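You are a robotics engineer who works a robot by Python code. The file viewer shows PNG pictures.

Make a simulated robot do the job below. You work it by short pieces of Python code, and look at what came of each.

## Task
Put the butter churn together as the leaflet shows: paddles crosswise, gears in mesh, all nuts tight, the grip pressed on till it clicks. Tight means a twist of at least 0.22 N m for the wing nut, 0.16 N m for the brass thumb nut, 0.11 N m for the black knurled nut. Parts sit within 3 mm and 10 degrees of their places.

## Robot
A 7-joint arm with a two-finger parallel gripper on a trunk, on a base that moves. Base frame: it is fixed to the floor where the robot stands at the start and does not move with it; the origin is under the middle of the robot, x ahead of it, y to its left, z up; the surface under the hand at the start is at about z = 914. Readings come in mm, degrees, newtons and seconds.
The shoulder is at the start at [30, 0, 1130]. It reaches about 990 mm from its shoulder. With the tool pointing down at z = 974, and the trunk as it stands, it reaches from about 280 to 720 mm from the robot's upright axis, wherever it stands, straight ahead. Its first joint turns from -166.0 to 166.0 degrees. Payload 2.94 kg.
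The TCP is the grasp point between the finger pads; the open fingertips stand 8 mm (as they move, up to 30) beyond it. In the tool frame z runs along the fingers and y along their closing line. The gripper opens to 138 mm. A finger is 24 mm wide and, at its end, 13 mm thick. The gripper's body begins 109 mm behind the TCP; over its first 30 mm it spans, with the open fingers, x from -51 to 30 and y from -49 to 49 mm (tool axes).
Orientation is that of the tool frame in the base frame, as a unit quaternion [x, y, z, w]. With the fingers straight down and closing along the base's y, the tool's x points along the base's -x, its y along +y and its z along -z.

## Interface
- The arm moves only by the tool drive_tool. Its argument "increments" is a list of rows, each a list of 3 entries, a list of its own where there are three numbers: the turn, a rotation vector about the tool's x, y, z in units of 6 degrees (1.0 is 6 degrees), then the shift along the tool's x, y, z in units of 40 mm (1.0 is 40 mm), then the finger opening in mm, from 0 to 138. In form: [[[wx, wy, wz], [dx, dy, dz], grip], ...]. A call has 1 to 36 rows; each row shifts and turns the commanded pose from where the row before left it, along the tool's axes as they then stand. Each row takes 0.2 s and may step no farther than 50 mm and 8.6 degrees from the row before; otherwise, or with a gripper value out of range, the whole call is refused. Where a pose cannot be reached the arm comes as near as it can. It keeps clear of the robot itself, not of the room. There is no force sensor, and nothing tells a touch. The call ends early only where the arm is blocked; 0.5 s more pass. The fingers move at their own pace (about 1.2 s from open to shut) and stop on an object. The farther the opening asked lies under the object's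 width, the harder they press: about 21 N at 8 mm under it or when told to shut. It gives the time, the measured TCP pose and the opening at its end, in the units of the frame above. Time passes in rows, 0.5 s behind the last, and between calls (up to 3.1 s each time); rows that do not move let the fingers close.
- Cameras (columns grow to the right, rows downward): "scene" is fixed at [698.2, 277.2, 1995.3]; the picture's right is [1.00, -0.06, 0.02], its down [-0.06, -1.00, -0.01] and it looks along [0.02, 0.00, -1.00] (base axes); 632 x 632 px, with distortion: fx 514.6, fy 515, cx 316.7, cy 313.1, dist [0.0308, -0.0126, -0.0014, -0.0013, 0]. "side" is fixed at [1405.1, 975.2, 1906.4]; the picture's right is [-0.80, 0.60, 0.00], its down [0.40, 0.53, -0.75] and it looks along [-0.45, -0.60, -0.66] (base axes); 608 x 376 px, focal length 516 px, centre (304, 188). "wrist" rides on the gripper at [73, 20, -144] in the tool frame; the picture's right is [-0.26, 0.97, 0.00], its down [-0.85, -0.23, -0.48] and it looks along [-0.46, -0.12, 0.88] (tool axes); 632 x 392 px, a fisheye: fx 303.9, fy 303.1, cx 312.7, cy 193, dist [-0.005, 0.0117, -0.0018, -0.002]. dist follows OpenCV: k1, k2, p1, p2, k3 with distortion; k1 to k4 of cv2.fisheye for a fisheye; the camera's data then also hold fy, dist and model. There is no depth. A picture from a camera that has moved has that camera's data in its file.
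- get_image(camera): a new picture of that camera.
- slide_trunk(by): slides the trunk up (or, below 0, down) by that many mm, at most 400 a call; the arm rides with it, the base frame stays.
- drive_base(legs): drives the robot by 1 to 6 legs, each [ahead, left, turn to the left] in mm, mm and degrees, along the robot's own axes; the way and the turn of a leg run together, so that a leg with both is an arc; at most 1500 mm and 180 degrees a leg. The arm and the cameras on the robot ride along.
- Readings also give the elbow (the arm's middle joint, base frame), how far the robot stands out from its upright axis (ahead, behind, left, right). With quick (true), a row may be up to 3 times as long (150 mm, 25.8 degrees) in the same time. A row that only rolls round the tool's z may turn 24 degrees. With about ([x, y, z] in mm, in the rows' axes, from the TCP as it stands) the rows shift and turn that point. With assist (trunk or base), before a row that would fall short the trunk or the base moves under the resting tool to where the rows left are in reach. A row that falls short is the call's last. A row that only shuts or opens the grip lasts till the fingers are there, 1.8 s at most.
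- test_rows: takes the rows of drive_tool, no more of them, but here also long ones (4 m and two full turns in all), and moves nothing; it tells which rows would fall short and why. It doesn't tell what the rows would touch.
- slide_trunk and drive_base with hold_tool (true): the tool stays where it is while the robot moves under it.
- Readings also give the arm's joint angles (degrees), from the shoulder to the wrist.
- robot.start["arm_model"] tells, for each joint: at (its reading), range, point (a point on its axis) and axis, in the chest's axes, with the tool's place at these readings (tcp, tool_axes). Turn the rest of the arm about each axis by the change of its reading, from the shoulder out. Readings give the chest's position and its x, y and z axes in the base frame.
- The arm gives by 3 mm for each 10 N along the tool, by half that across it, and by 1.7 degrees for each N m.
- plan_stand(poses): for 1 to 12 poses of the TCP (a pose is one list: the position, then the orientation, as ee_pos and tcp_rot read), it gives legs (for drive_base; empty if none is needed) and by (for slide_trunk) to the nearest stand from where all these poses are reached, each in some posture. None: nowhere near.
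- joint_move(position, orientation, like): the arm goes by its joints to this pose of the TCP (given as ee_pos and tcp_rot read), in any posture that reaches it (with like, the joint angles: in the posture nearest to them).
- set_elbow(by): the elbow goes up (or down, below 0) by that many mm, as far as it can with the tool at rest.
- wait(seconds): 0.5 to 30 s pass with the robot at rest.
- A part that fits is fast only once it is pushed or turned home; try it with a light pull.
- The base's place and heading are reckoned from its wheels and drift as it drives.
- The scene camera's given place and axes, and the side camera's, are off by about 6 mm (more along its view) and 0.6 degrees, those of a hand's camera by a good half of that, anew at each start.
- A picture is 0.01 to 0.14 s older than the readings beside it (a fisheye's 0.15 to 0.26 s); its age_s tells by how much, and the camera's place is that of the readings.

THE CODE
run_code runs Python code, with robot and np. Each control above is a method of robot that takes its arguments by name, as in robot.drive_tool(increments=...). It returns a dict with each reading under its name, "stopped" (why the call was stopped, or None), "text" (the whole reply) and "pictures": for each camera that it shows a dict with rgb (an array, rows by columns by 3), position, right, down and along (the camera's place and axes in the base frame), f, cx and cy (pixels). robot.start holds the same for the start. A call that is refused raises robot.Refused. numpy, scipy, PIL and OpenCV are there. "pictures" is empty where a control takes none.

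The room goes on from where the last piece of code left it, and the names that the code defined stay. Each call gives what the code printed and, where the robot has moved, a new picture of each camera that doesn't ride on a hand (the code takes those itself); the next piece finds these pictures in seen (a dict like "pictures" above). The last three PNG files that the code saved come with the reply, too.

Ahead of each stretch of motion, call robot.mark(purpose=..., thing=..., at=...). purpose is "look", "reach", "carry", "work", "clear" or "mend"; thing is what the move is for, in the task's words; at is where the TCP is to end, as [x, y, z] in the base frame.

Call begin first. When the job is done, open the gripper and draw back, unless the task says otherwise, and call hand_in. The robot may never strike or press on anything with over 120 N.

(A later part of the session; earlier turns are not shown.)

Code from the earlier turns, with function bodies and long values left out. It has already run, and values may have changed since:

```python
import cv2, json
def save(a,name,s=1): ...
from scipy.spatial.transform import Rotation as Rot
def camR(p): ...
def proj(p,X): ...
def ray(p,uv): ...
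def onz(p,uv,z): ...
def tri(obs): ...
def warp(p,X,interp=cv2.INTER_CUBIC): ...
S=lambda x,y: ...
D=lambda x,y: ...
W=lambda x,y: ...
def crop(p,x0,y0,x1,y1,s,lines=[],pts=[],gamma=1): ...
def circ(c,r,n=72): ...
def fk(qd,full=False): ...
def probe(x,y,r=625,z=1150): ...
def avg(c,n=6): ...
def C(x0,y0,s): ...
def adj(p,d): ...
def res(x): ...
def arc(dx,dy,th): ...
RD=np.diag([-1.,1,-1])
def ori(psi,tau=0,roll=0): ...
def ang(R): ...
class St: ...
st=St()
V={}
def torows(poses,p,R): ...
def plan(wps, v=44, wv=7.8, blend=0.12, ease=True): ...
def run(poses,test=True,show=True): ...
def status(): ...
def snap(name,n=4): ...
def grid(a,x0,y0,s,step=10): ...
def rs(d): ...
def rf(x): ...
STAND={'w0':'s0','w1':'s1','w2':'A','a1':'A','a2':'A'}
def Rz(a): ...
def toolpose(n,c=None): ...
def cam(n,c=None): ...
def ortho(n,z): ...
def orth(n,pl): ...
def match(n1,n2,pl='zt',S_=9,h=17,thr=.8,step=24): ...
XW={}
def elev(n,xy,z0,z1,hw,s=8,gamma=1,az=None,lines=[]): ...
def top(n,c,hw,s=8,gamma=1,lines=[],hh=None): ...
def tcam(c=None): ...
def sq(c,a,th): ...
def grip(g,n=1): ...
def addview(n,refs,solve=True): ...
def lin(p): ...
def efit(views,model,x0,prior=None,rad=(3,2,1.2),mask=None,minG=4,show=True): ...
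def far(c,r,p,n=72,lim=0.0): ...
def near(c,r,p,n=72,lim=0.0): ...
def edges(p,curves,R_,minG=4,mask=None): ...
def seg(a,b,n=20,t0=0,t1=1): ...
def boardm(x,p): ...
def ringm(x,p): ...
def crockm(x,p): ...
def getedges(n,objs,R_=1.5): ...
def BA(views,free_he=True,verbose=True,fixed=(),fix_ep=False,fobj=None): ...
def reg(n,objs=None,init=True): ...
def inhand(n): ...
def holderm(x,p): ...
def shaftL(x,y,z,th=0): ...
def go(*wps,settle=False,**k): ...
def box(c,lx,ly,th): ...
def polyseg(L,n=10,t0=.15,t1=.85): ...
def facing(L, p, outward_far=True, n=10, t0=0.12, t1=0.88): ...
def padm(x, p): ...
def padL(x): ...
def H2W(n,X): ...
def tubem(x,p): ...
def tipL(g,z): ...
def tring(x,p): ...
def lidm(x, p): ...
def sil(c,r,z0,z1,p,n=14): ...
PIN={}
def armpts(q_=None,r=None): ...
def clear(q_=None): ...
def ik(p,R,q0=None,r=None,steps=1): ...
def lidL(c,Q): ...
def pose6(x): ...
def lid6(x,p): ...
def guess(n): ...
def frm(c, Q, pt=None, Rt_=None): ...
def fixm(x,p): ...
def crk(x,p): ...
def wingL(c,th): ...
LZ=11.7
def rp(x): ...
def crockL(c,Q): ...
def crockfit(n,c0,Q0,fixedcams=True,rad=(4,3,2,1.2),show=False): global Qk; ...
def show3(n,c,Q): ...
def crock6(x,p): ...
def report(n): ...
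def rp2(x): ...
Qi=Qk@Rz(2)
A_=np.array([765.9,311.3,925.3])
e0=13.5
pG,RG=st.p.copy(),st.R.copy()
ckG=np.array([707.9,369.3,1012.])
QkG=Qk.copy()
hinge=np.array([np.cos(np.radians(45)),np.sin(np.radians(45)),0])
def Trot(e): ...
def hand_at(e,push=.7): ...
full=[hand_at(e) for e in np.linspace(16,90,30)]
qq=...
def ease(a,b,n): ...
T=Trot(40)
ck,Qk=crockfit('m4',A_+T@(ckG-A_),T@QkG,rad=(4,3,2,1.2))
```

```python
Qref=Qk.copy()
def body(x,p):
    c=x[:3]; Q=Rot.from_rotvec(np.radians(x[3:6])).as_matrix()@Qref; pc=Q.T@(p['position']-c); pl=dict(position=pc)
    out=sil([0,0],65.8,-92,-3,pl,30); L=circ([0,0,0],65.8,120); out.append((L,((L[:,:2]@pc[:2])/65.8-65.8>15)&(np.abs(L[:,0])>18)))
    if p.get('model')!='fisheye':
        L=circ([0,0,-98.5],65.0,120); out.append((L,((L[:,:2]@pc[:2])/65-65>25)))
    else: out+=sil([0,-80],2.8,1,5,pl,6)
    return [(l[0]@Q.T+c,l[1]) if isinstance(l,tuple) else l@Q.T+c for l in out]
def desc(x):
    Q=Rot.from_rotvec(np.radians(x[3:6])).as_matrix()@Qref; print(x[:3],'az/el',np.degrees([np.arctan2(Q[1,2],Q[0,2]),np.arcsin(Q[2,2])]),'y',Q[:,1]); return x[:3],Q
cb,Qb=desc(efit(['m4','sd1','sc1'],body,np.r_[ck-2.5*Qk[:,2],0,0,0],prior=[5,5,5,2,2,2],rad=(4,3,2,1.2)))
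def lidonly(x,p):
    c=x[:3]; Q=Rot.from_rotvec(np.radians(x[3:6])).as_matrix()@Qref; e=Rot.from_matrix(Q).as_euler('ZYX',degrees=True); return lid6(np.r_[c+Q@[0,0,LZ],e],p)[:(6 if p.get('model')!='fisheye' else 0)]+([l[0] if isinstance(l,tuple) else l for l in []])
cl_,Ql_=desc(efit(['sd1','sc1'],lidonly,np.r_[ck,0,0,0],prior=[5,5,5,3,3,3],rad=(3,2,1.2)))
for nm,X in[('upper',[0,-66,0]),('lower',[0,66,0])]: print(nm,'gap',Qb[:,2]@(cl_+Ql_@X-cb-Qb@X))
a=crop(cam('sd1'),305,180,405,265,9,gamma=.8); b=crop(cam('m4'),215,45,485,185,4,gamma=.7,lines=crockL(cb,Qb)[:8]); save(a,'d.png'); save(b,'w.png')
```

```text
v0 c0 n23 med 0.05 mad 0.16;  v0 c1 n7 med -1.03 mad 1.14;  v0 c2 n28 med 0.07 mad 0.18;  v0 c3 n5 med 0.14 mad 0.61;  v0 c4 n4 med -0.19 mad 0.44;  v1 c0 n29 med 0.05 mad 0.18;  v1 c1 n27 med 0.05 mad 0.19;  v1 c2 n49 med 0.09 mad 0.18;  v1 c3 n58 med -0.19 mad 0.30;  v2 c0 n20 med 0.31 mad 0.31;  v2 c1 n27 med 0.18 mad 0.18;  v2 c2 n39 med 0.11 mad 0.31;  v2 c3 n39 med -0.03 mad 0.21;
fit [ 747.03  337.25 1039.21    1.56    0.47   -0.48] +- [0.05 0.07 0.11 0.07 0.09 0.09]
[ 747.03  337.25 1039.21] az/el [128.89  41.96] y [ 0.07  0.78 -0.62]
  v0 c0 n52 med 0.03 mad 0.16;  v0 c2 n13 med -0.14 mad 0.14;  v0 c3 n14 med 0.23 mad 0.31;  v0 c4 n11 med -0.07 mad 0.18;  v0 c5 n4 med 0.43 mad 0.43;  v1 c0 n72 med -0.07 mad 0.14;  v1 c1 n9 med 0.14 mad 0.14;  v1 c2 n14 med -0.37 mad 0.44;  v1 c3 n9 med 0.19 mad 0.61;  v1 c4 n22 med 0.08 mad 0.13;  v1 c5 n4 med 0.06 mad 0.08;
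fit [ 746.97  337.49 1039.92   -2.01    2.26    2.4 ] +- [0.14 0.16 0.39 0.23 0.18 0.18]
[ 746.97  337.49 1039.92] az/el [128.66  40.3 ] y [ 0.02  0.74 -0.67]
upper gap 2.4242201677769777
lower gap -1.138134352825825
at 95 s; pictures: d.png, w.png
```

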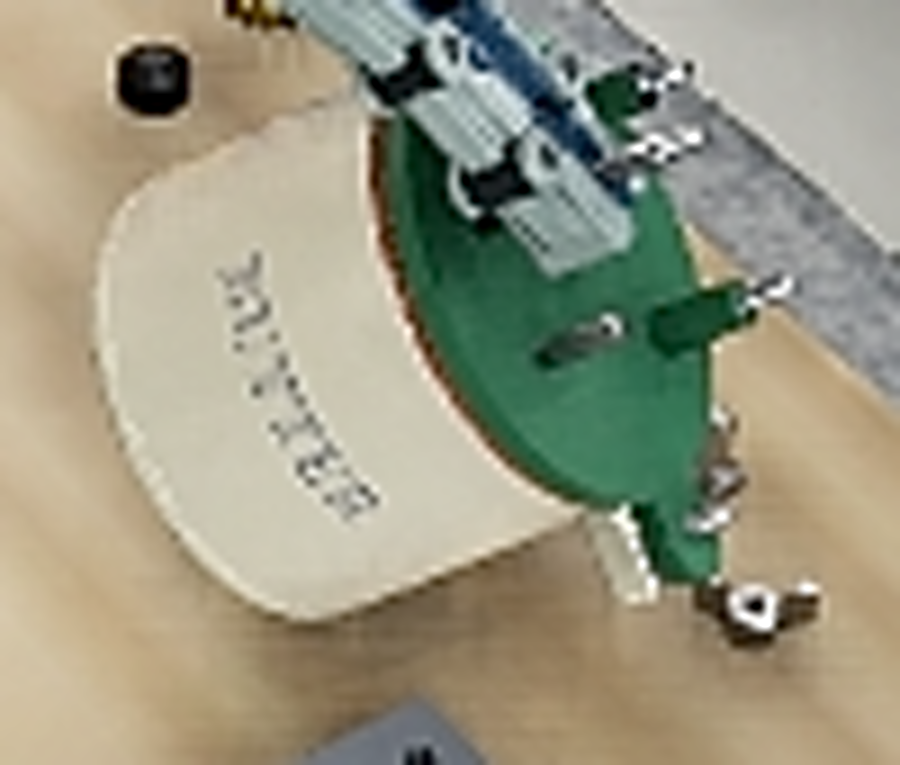

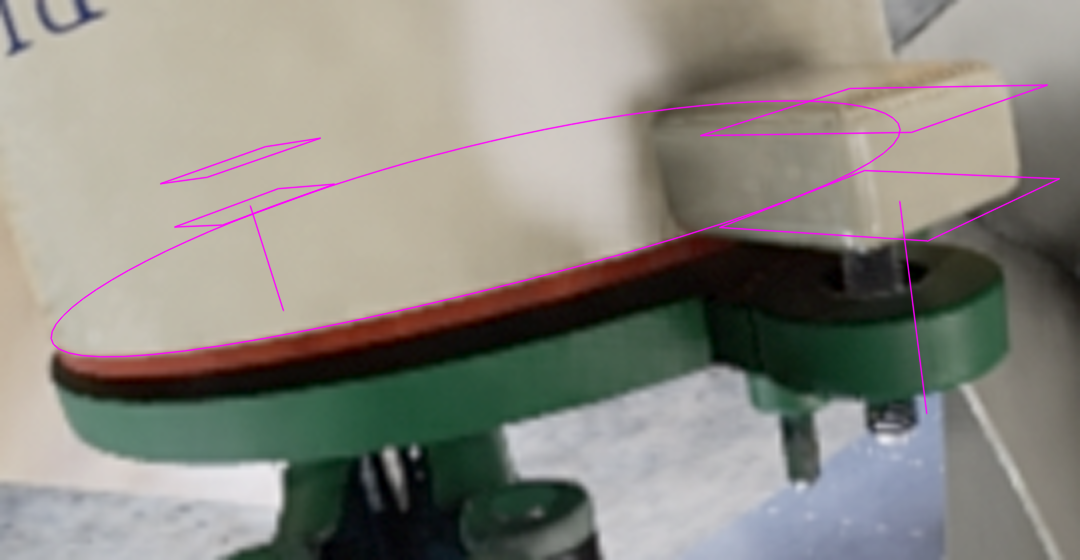

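```python
eb=42.0; azb=128.9; rho=4.5
hz=np.array([np.cos(np.radians(azb)),np.sin(np.radians(azb)),0]); hinge=np.cross(hz,[0,0,1.]); axb=Qb[:,2]; ub=np.cross(hinge,axb)
low=cb+3.5*axb-66*ub; Fc=cb-(100-rho)*axb-(65.8-rho)*ub; print('fillet centre',Fc,'hinge',hinge,ub)
pG,RG=st.p.copy(),st.R.copy()
def hand_at(e):
    k_=np.clip((e-eb)/8,0,1); T1=Rot.from_rotvec(hinge*np.radians(1.6*k_)).as_matrix(); p_=low+T1@(pG-low); R_=T1@RG
    T=Rz(-13.5*np.clip((e-eb)/(84-eb),0,1))@Rot.from_rotvec(hinge*np.radians(e-eb)).as_matrix()
    return Fc+T@(p_-Fc)-hz*rho*np.radians(e-eb)*.6,T@R_,0
print(hand_at(90)[0],ang(hand_at(89.9)[1]))
run([hand_at(e) for e in ease(eb,66,11)]+[hand_at(66)])
V['sd1']=robot.get_image(camera='side')['pictures']['side']
p=snap('m5'); save(crop(p,200,30,520,220,4,gamma=.7),'w.png'); save(crop(cam('sd1'),285,165,395,265,8,gamma=.8),'d.png')
```

```text
fillet centre [765.88 313.88 929.77] hinge [ 0.78  0.63 -0.  ] [ 0.42 -0.52  0.74]
[ 830.71  224.28 1064.57] [25.25 89.64 89.85]
t 97.3 cmd [ 805.37  286.79 1096.25] [120.31  66.1    0.5 ] | meas-cmd [ 0.93 -0.89  0.85] [ 0.32 -0.19 -0.28] gap 7.5 q [64.5, 57.8, 8.5, 70.4, 62.8, 74.3, -124.7] up 3.0
m5 cam in cmd tool [  72.42   20.28 -145.35]
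at 97 s; pictures: scene, side, w.png, d.png
```

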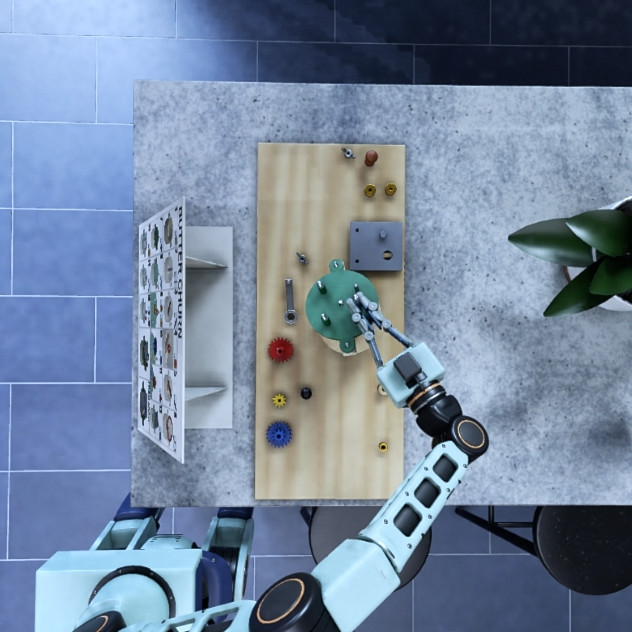

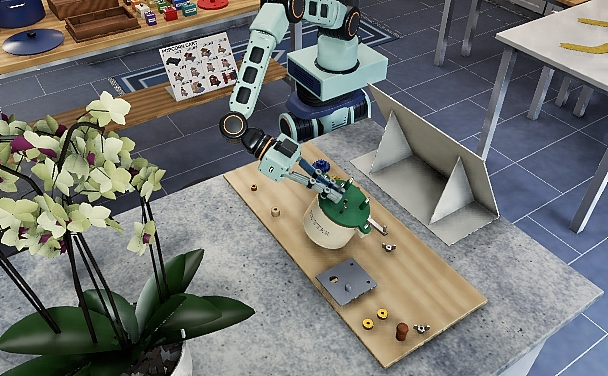

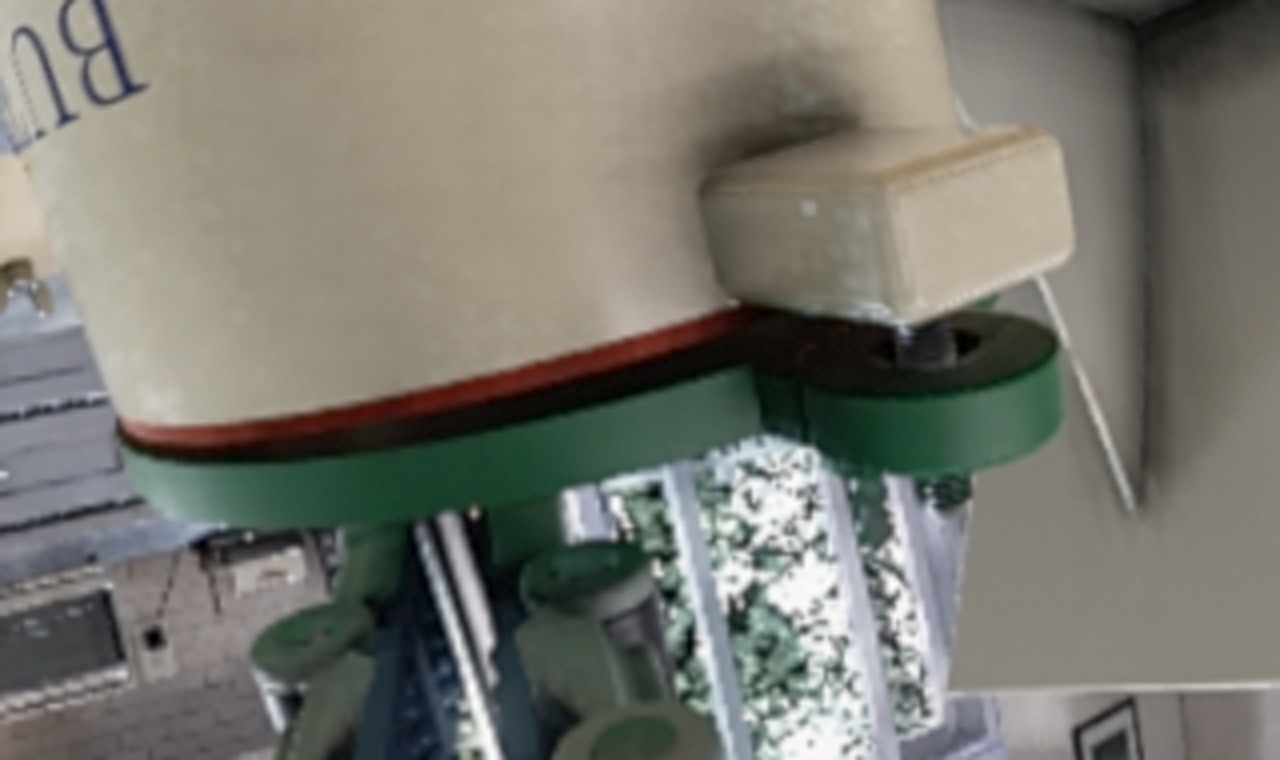

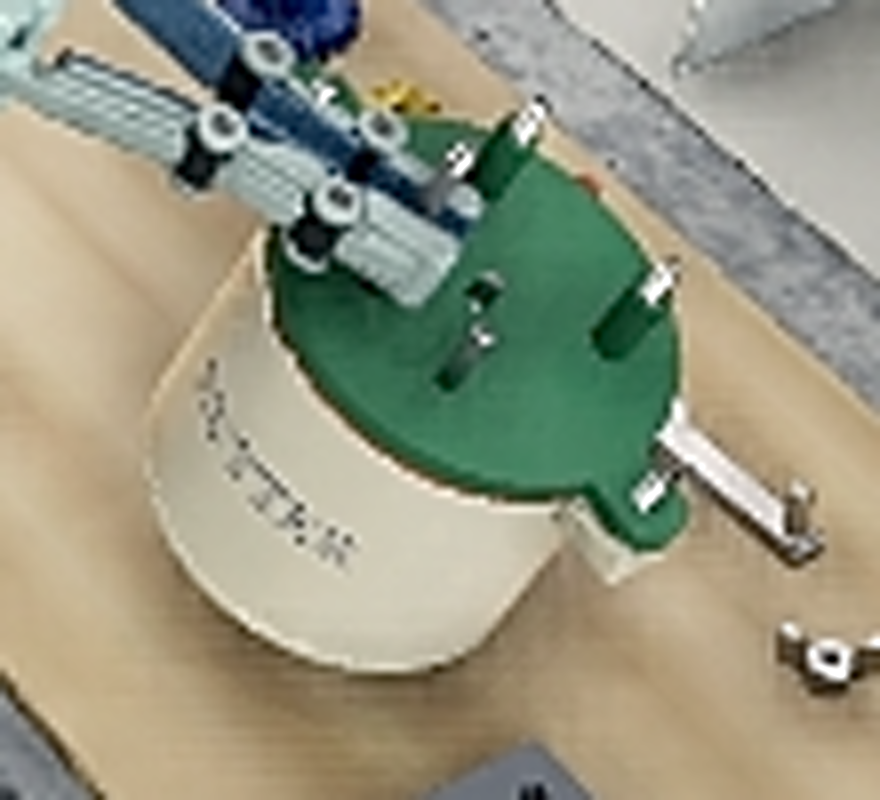

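```python
run([hand_at(e) for e in ease(66,89.7,14)]+[hand_at(89.7)])
V['sd1']=robot.get_image(camera='side')['pictures']['side']; V['sc1']=robot.get_image(camera='scene')['pictures']['scene']
p=snap('m6'); save(crop(p,200,30,520,220,4,gamma=.7),'w.png'); save(np.hstack([crop(cam('sd1'),275,160,385,260,8,gamma=.8),crop(cam('sc1'),300,270,400,370,8,gamma=.8)]),'d.png')
```

```text
t 100.5 cmd [ 830.4   224.93 1065.12] [54.66 89.59 60.43] | meas-cmd [-1.8   3.57  0.78] [-0.16 -0.11  0.09] gap 7.5 q [76.6, 71.0, 14.3, 71.6, 73.5, 85.4, -139.9] up 3.0
m6 cam in cmd tool [  72.35   20.27 -141.36]
at 100 s; pictures: scene, side, w.png, d.png
```

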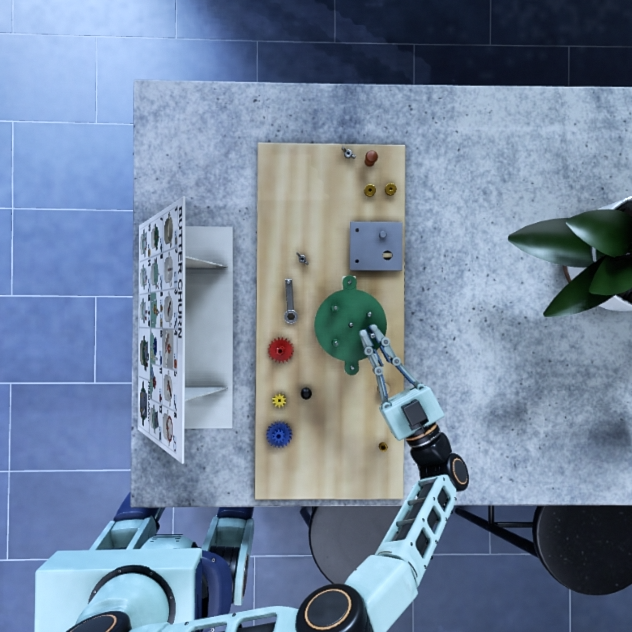

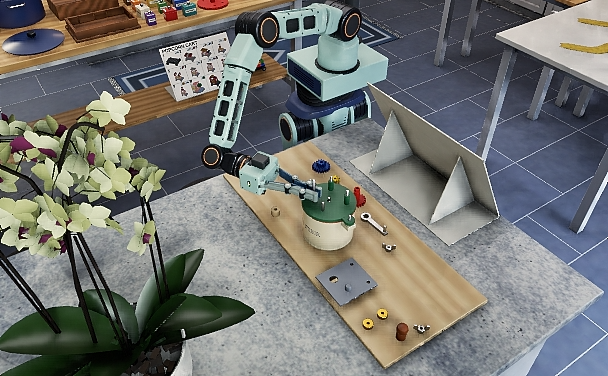

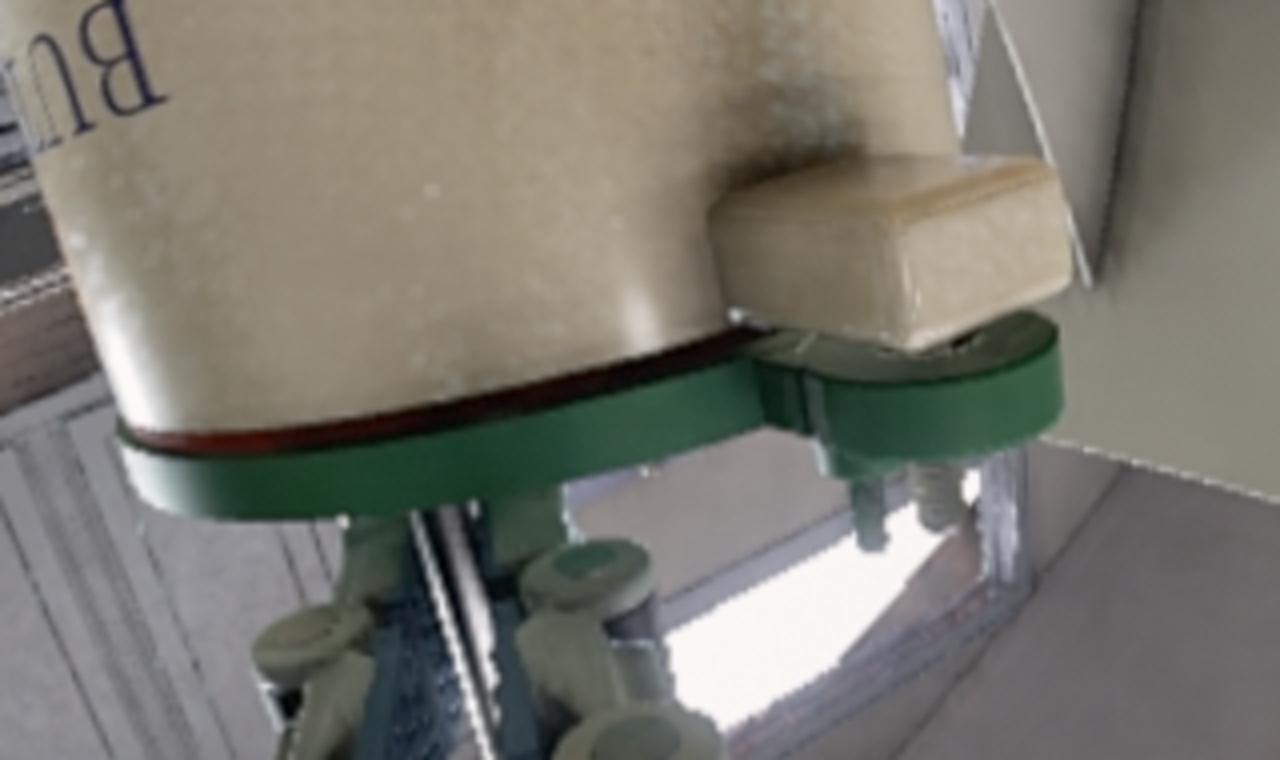

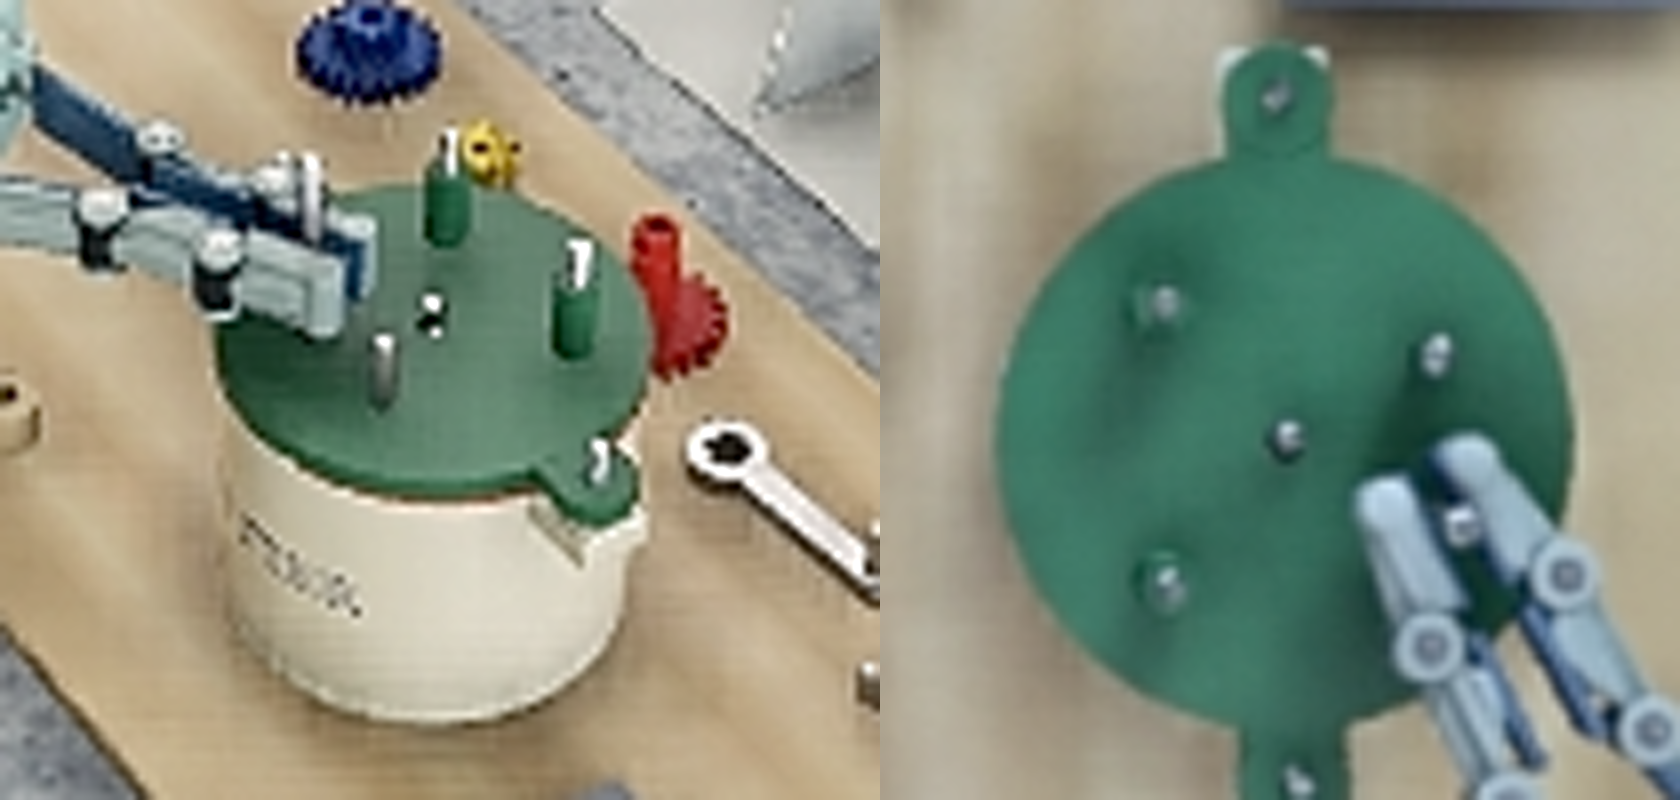

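```python
V['sd1']=avg('side',3); V['sc1']=avg('scene',3)
xl2=efit(['sd1','sc1'],lambda x,p:lid6(x,p)[:6],[793,258,1037.5,-2,0,0],prior=[5,5,5,5,2,2],rad=(4,3,2,1.2))
LC=np.array([xl2[0],xl2[1],1037.4]); LT=xl2[3]
def LP(x,y,z=0): return LC+Rz(LT)@[x,y,z]
def tipz(g): return np.interp(g,[0,8,18,24,37,50,70,92,110,130,138],[26.5,27.8,29,29.5,30,29.7,28,24.3,19.5,12,8])
def boxpts(lo,hi,st_=4):
    ax=[np.linspace(l,h,max(2,int(np.ceil((h-l)/st_))+1)) for l,h in zip(lo,hi)]; G=np.stack(np.meshgrid(*ax,indexing='ij'),-1).reshape(-1,3)
    return G[((G==np.array(lo))|(G==np.array(hi))).any(1)]
_HP={}
def handpts(g):
    g=round(g)
    if g not in _HP:
        h=g/2; t=tipz(g); F_=[boxpts([-12,h,t-30],[12,h+13,t],3),boxpts([-13,h+4,t-40],[13,h+22.5,t-22]),boxpts([-12,h,t-68],[12,h+20,t-30]),boxpts([-14,h+5,t-77],[14,h+24,t-59])]
        for s in np.linspace(0,1,10): c=(1-s)*np.array([h+14,t-68])+s*np.array([37,-109]); F_.append(boxpts([-14,c[0]-12,c[1]-2],[14,c[0]+12,c[1]+2],6))
        F_=np.vstack(F_); _HP[g]=np.vstack([F_,F_*[1,-1,1],boxpts([-51,-49,-175],[30,49,-109],8),boxpts([52,0,-168],[94,40,-128],7)])
    return _HP[g]
OBS={}
def setobs():
    OBS.update(crock=(*LC[:2],68,LC[2]),lugL=(*LP(0,80)[:2],14,LC[2]),lugR=(*LP(0,-80)[:2],14,LC[2]),studL=(*LP(0,80)[:2],3,1049.6),studR=(*LP(0,-80)[:2],3,1049.6),shaft=(*LC[:2],3.6,1047.3),
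      tall=(*LP(*PIN['tall'])[:2],4,LC[2]+70),short=(*LP(*PIN['short'])[:2],4,LC[2]+25),postL=(*LP(-30,32)[:2],7,LC[2]+27),postR=(*LP(-30,-32)[:2],7,LC[2]+27),pstudL=(*LP(-30,32)[:2],3,LC[2]+43),pstudR=(*LP(-30,-32)[:2],3,LC[2]+43))
setobs(); OBS.update(board=(760,270,2000,925.4),holder=(862,123,12,941),red=(654.5,215,28,934),redhub=(654.5,215,9,976),blue=(642,42,28,952),yellow=(646,111,16,936),black=(705,123,12,946),bush=(855,2.5,9,936))
def check(poses,held=None,skip=(),verbose=True):
    seq=[(st.p,st.R,st.last['finger_gap'])]+list(poses); best={}; E=seg(XW['lTR'],XW['lTL'],40)
    gs=[max(s[2],st.last['finger_gap'] if (s[2]<st.last['finger_gap']-3 and abs(s[2]-st.g)<1e-6) else 0) for s in seq]
    for i in range(1,len(seq)):
        a,b=seq[i-1],seq[i]; n=int(max(np.linalg.norm(b[0]-a[0])/6,np.degrees(Rot.from_matrix(a[1].T@b[1]).magnitude())/4,1))
        G=set(gs[max(0,i-4):i+2]); G|={(max(G)+min(G))/2}; H=np.vstack([handpts(g) for g in G]+([held] if held is not None else []))
        for t in np.arange(1,n+1)/n:
            R_=a[1]@Rot.from_rotvec(t*Rot.from_matrix(a[1].T@b[1]).as_rotvec()).as_matrix(); X=H@R_.T+a[0]+t*(b[0]-a[0])
            for nm,(x,y,r_,z) in OBS.items():
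                if nm in skip: continue
                dr=np.hypot(X[:,0]-x,X[:,1]-y)-r_; dz=X[:,2]-z; d=(np.hypot(np.maximum(dr,0),np.maximum(dz,0))+np.minimum(np.maximum(dr,dz),0)).min()
                if d<best.get(nm,(1e9,))[0]: best[nm]=(d,i)
            d=np.linalg.norm(X[::9,None]-E[None],axis=-1).min()
            if d<best.get('leaflet',(1e9,))[0]: best['leaflet']=(d,i)
    b=sorted(best.items(),key=lambda kv:kv[1][0])
    if verbose: print('clearance:',', '.join('%s %.1f@%d'%(k_,v[0],v[1]) for k_,v in b[:6]),'of',len(poses))
    return b[0][1][0]
def mk(*wps,settle=False,**k):
    ps=plan(list(wps),**k)
    if settle:
        a=ps[-2] if len(ps)>1 else (st.p,st.R,st.g); b=ps[-1]
        mid=(a[0]+.8*(b[0]-a[0]),a[1]@Rot.from_rotvec(.8*Rot.from_matrix(a[1].T@b[1]).as_rotvec()).as_matrix(),b[2]); ps=ps[:-1]+[mid,b,b]
    return ps
def go(*wps,held=None,skip=(),margin=2,dry=False,**k):
    ps=mk(*wps,**k); d=check(ps,held,skip)
    if dry: print(robot.test_rows(increments=torows(ps[:36],st.p,st.R))['text']); return
    if d<margin: raise RuntimeError('too close: nothing moved')
    return run(ps)
print(LC,LT, RD@st.R.T@(LP(*PIN['tall'],28)-st.p))
xw=efit(['sc1','sd1'],lambda x,p:[circ(x[:3],x[3],24),far(x[:3],x[4],p,36,-.3)],[*onz(cam('sc1'),[302.3,258.2],936),3,7.6],prior=[3,3,.2,.2,.2],rad=(2,1.2))
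save(np.hstack([top(n,[700,345,935],45,6,hh=90,gamma=.8) for n in['sc1','sd1']]),'d.png')
```

```text
side noise 1.0828047078100593
scene noise 1.1198006980766582
  v0 c0 n67 med -0.04 mad 0.18;  v0 c1 n12 med -0.21 mad 0.41;  v0 c2 n19 med -0.12 mad 0.55;  v0 c3 n15 med 0.18 mad 0.47;  v0 c4 n7 med -0.03 mad 0.26;  v0 c5 n19 med -0.51 mad 0.63;  v1 c0 n71 med -0.04 mad 0.09;  v1 c1 n21 med -0.54 mad 0.54;  v1 c2 n17 med -0.64 mad 0.64;  v1 c3 n11 med -0.64 mad 0.64;  v1 c4 n18 med -0.16 mad 0.38;  v1 c5 n20 med 0.17 mad 0.17;
fit [ 791.2   258.91 1036.71   -1.43   -0.43    0.62] +- [0.12 0.1  0.3  0.12 0.43 0.28]
[ 791.2   258.91 1037.4 ] -1.427809296133033 [  0.33  -0.09 -15.82]
  v0 c0 n21 med -0.13 mad 0.17;  v0 c1 n17 med -0.04 mad 0.10;  v1 c0 n16 med -0.23 mad 0.27;  v1 c1 n18 med -0.36 mad 0.36;
fit [708.37 399.87 935.99   2.92   7.5 ] +- [0.24 0.35 0.16 0.15 0.14]
at 100 s; pictures: d.png
```

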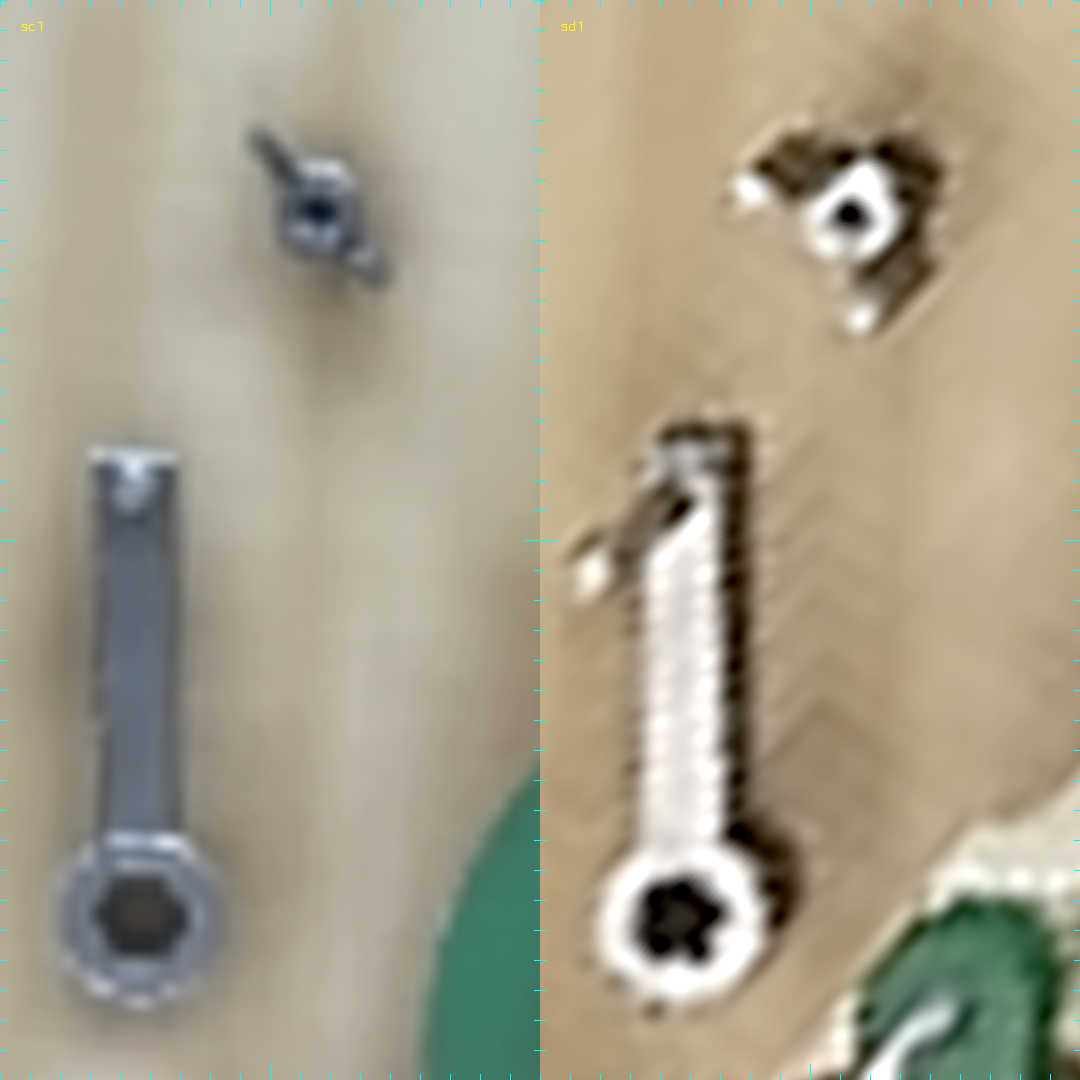

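```python
V['sc1']=avg('scene',3); V['sd1']=avg('side',3)
save(crop(cam('sc1'),240,110,480,480,3),'w.png')
save(crop(cam('sd1'),200,60,480,300,4),'w2.png')
```

```text
scene noise 1.1174351813948813
side noise 1.0835088328034537
at 100 s; pictures: w.png, w2.png
```

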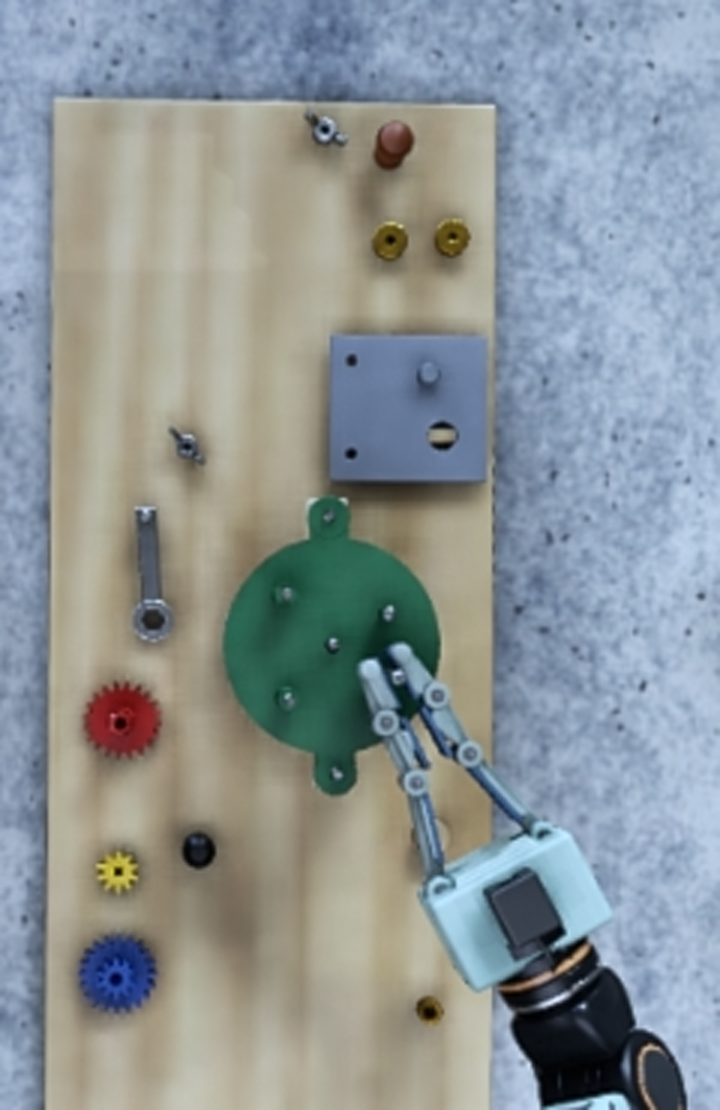

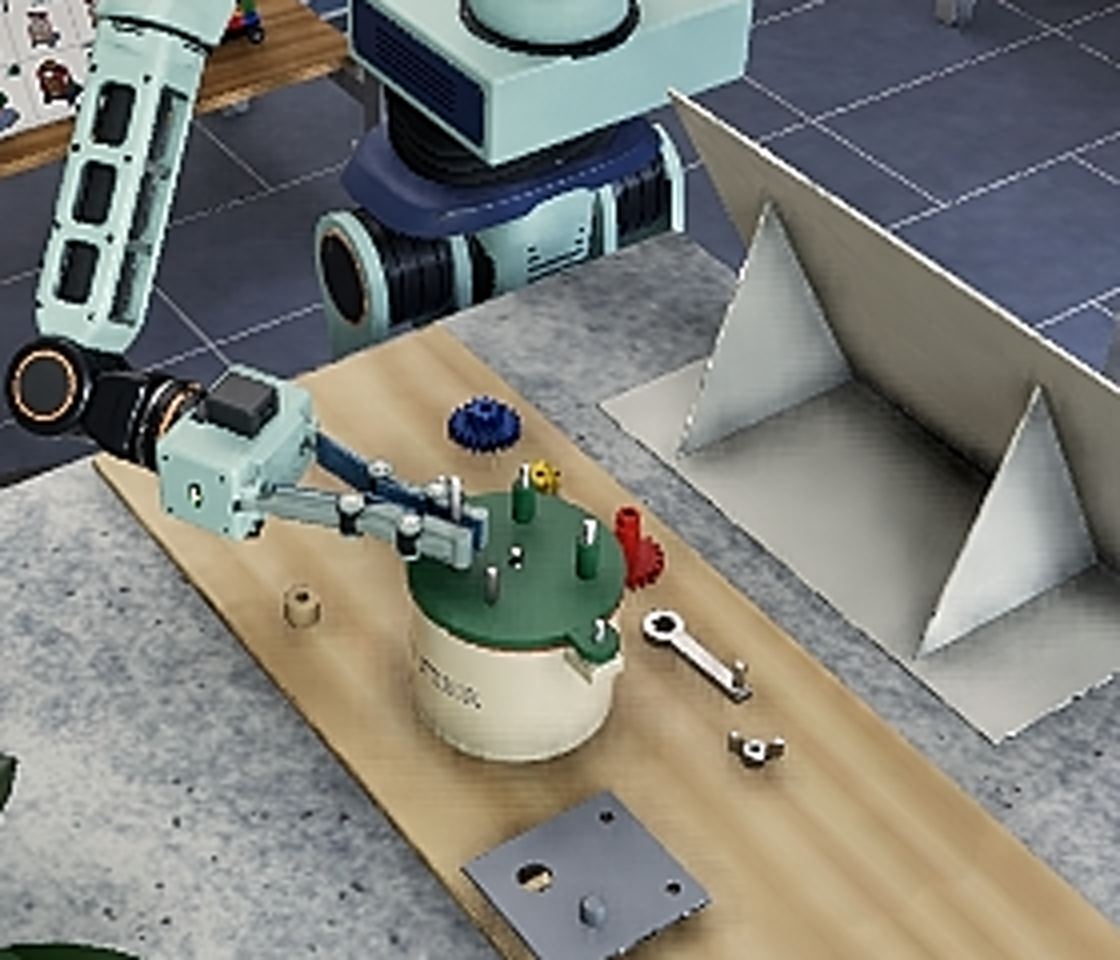

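```python
zt=st.R[:,2]; print(zt,ang(st.R))
g0=st.last['finger_gap']; 
pA=st.p-zt*48+[0,0,14]
pB=np.array([852,168,1135.]); pC=np.array([835,200,1160.])
import copy
sv=(st.g,st.last); st.g=24; st.last=dict(st.last,finger_gap=24)
go((pA,None,24,22),(pB,ori(117,60),24),(pC,ori(120,22),24),settle=True,dry=True)
st.g,st.last=sv
for p_,R_ in[(pA,st.R),(pB,ori(117,60)),(pC,ori(120,22))]:
    q_=ik(p_,R_); print(np.round(q_),clear(q_))
```

```text
[-0.42  0.91 -0.  ] [54.66 89.59 60.43]
clearance: tall 7.8@1, crock 17.7@1, lugR 20.0@1, studR 20.3@1, shaft 26.5@1, short 26.7@1 of 14
every row is in reach
[  80.   70.   13.   70.   71.   90. -138.] [270. 347. 380. 448.]
[  72.   49.    2.   76.   58.   80. -125.] [279. 364. 387. 435.]
[ 48.  40. -12.  69.  31.  75. -99.] [267. 338. 361. 402.]
at 100 s; pictures: scene, side
```

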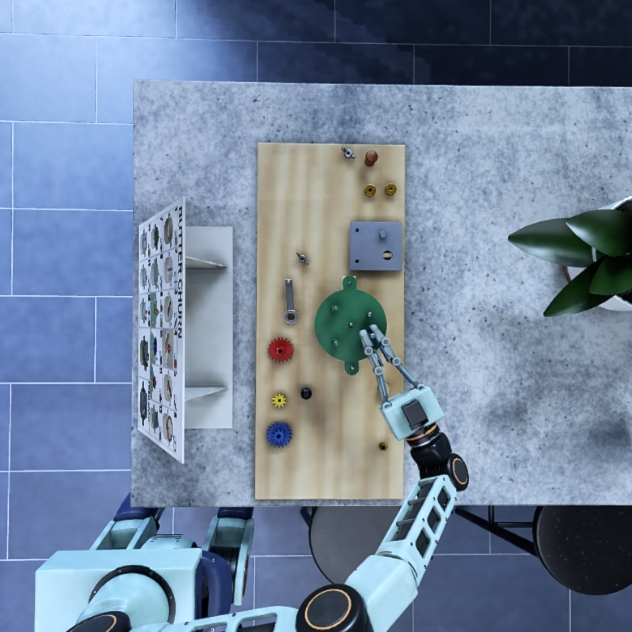

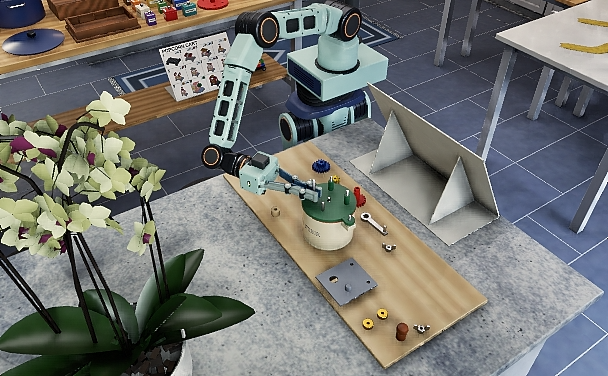

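```python
robot.mark(purpose='clear',thing='lid on the crock',at=pC.tolist())
grip(24)
go((pA,None,24,22),(pB,ori(117,60),24),(pC,ori(120,22),24),settle=True)
snap('n1'); save(V['n1']['rgb'],'w.png',2)
```

```text
t 101.0 cmd [ 830.4   224.93 1065.12] [54.66 89.59 60.43] | meas-cmd [ 0.3   0.57 -0.72] [-0.35 -0.09 -0.09] gap 23.9 q [76.7, 71.2, 14.2, 71.5, 73.3, 85.6, -140.0] up 3.0
clearance: tall 7.8@1, crock 17.7@1, lugR 20.0@1, studR 20.3@1, shaft 26.5@1, short 26.7@1 of 14
t 104.0 cmd [ 835.  200. 1160.] [120.  22.   0.] | meas-cmd [0.8 0.2 0.3] [-0.12  0.2  -0.24] gap 23.9 q [48.7, 39.8, -9.7, 68.4, 29.4, 74.4, -97.7] up 3.0
n1 cam in cmd tool [  72.34   21.2  -144.31]
at 104 s; pictures: scene, side, w.png
```

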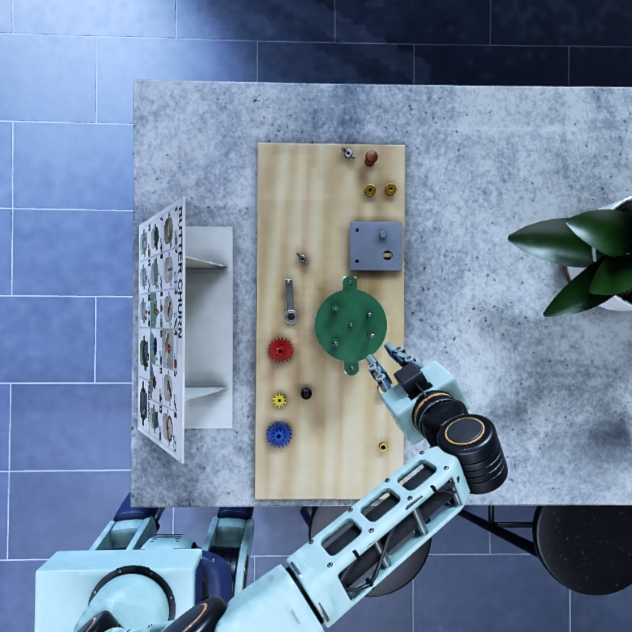

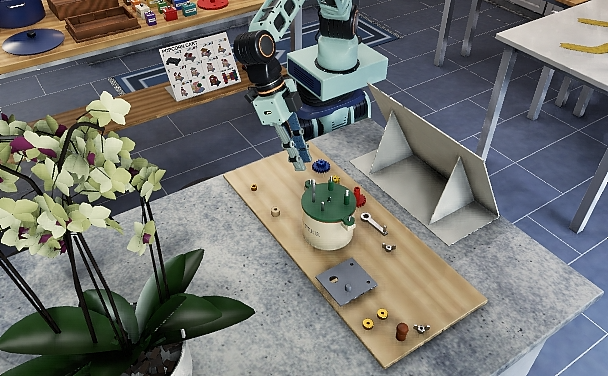

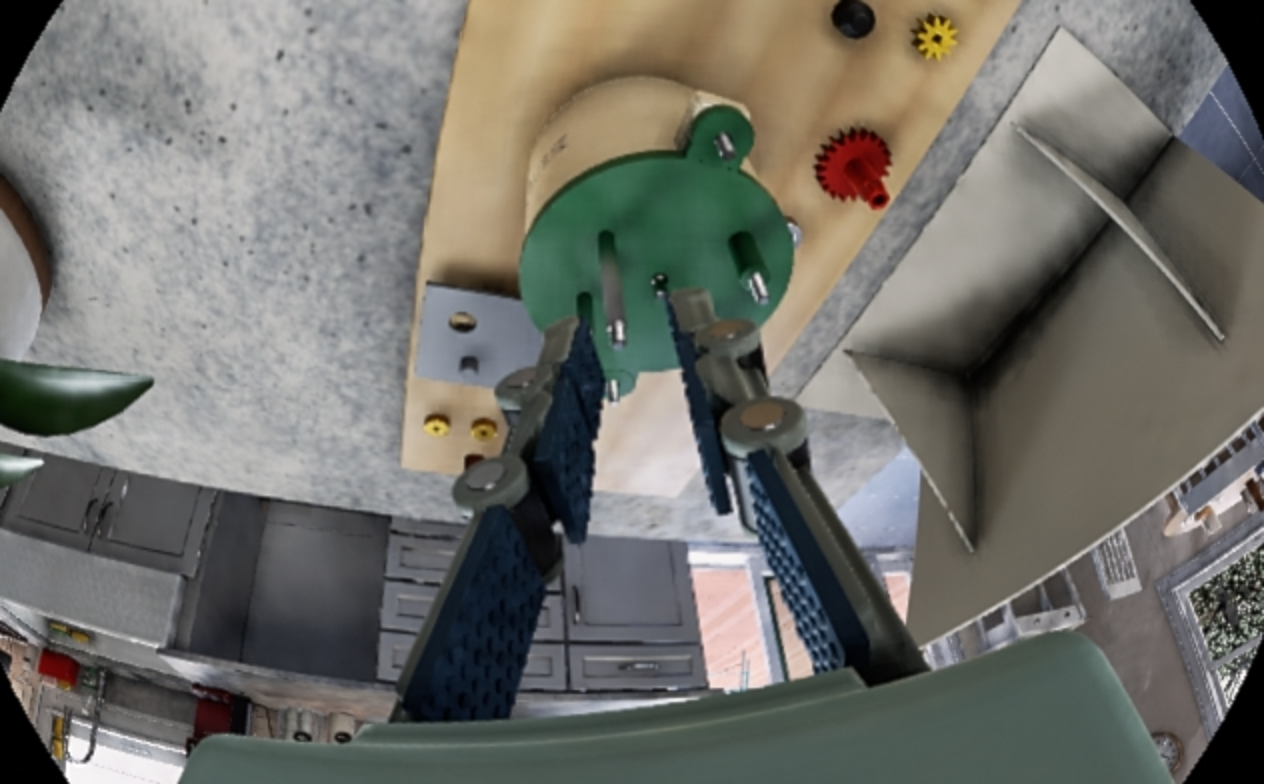

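```python
reg('n1',['board'])
V['sc1']=avg('scene',3); V['sd1']=avg('side',3)
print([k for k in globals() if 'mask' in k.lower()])
def fmask(n,grow=3):
    # image mask of the hand, from its model
    p=guess(n); t_,R_=V[n]['cmd']; g=V[n]['read']['finger_gap']; H=handpts(g); H=H[H[:,2]>-105]
    m=np.zeros(p['rgb'].shape[:2],np.uint8)
    for s in(1,-1):
        for z0,z1 in[(-10,40),(-45,-5),(-80,-40),(-105,-75)]:
            X=H[(H[:,1]*s>0)&(H[:,2]>=z0)&(H[:,2]<=z1)]
            cv2.fillConvexPoly(m,cv2.convexHull(np.round(proj(p,X@R_.T+t_)).astype(np.int32)),1)
    return cv2.dilate(m,np.ones((2*grow+1,)*2,np.uint8))>0
def mkmask(views):
    ms=[fmask(v) if isinstance(v,str) and v in STAND else None for v in views]
    def f(vi,uv):
        m=ms[vi]
        if m is None: return np.ones(len(uv),bool)
        u=np.clip(np.round(uv).astype(int),0,[m.shape[1]-1,m.shape[0]-1]); return ~m[u[:,1],u[:,0]]
    return f
vs=['n1','sc1','sd1']
x=efit(vs,lid6,[*LC,LT,0,0],mask=mkmask(vs))
c_,Q_=pose6(x)
save(np.hstack([crop(cam('n1'),250,30,410,210,5,lidL(c_,Q_)),crop(cam('n1'),250,30,410,210,5,gamma=.8)]),'w.png')
save(np.hstack([elev('n1',c_[:2],1025,1060,15,16,gamma=.8),elev('sd1',c_[:2],1025,1060,15,16,gamma=.8)]),'w2.png')
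```

```text
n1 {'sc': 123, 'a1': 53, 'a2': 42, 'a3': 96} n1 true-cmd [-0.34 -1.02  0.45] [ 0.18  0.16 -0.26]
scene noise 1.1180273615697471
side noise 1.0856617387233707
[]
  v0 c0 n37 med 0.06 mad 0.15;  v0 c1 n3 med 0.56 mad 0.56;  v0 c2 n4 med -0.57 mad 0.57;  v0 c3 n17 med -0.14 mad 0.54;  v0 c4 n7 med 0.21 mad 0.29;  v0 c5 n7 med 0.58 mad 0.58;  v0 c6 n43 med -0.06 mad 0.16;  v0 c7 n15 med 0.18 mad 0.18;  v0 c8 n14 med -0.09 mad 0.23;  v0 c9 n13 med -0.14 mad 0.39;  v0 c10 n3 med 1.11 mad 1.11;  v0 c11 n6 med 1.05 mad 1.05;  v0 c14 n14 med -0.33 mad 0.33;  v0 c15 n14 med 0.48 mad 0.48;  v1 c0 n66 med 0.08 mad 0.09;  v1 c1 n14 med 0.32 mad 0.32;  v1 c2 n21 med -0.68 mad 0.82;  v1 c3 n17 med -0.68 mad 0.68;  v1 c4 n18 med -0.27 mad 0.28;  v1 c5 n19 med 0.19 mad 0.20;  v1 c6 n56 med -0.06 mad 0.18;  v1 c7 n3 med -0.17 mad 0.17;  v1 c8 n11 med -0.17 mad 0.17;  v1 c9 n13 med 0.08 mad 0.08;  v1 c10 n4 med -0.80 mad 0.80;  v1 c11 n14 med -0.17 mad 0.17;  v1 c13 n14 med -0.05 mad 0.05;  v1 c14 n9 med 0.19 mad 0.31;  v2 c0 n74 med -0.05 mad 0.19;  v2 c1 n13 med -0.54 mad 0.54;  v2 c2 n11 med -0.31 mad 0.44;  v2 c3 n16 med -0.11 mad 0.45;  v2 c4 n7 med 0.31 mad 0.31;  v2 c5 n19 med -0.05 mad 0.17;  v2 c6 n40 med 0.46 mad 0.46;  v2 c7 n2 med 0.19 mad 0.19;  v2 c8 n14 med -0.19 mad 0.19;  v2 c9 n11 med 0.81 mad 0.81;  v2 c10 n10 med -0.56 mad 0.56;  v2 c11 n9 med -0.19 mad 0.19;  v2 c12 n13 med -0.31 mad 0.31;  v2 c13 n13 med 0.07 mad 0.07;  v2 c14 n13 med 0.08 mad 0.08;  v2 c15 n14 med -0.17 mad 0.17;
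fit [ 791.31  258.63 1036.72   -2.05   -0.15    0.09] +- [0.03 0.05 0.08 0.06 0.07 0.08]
at 104 s; pictures: w.png, w2.png
```

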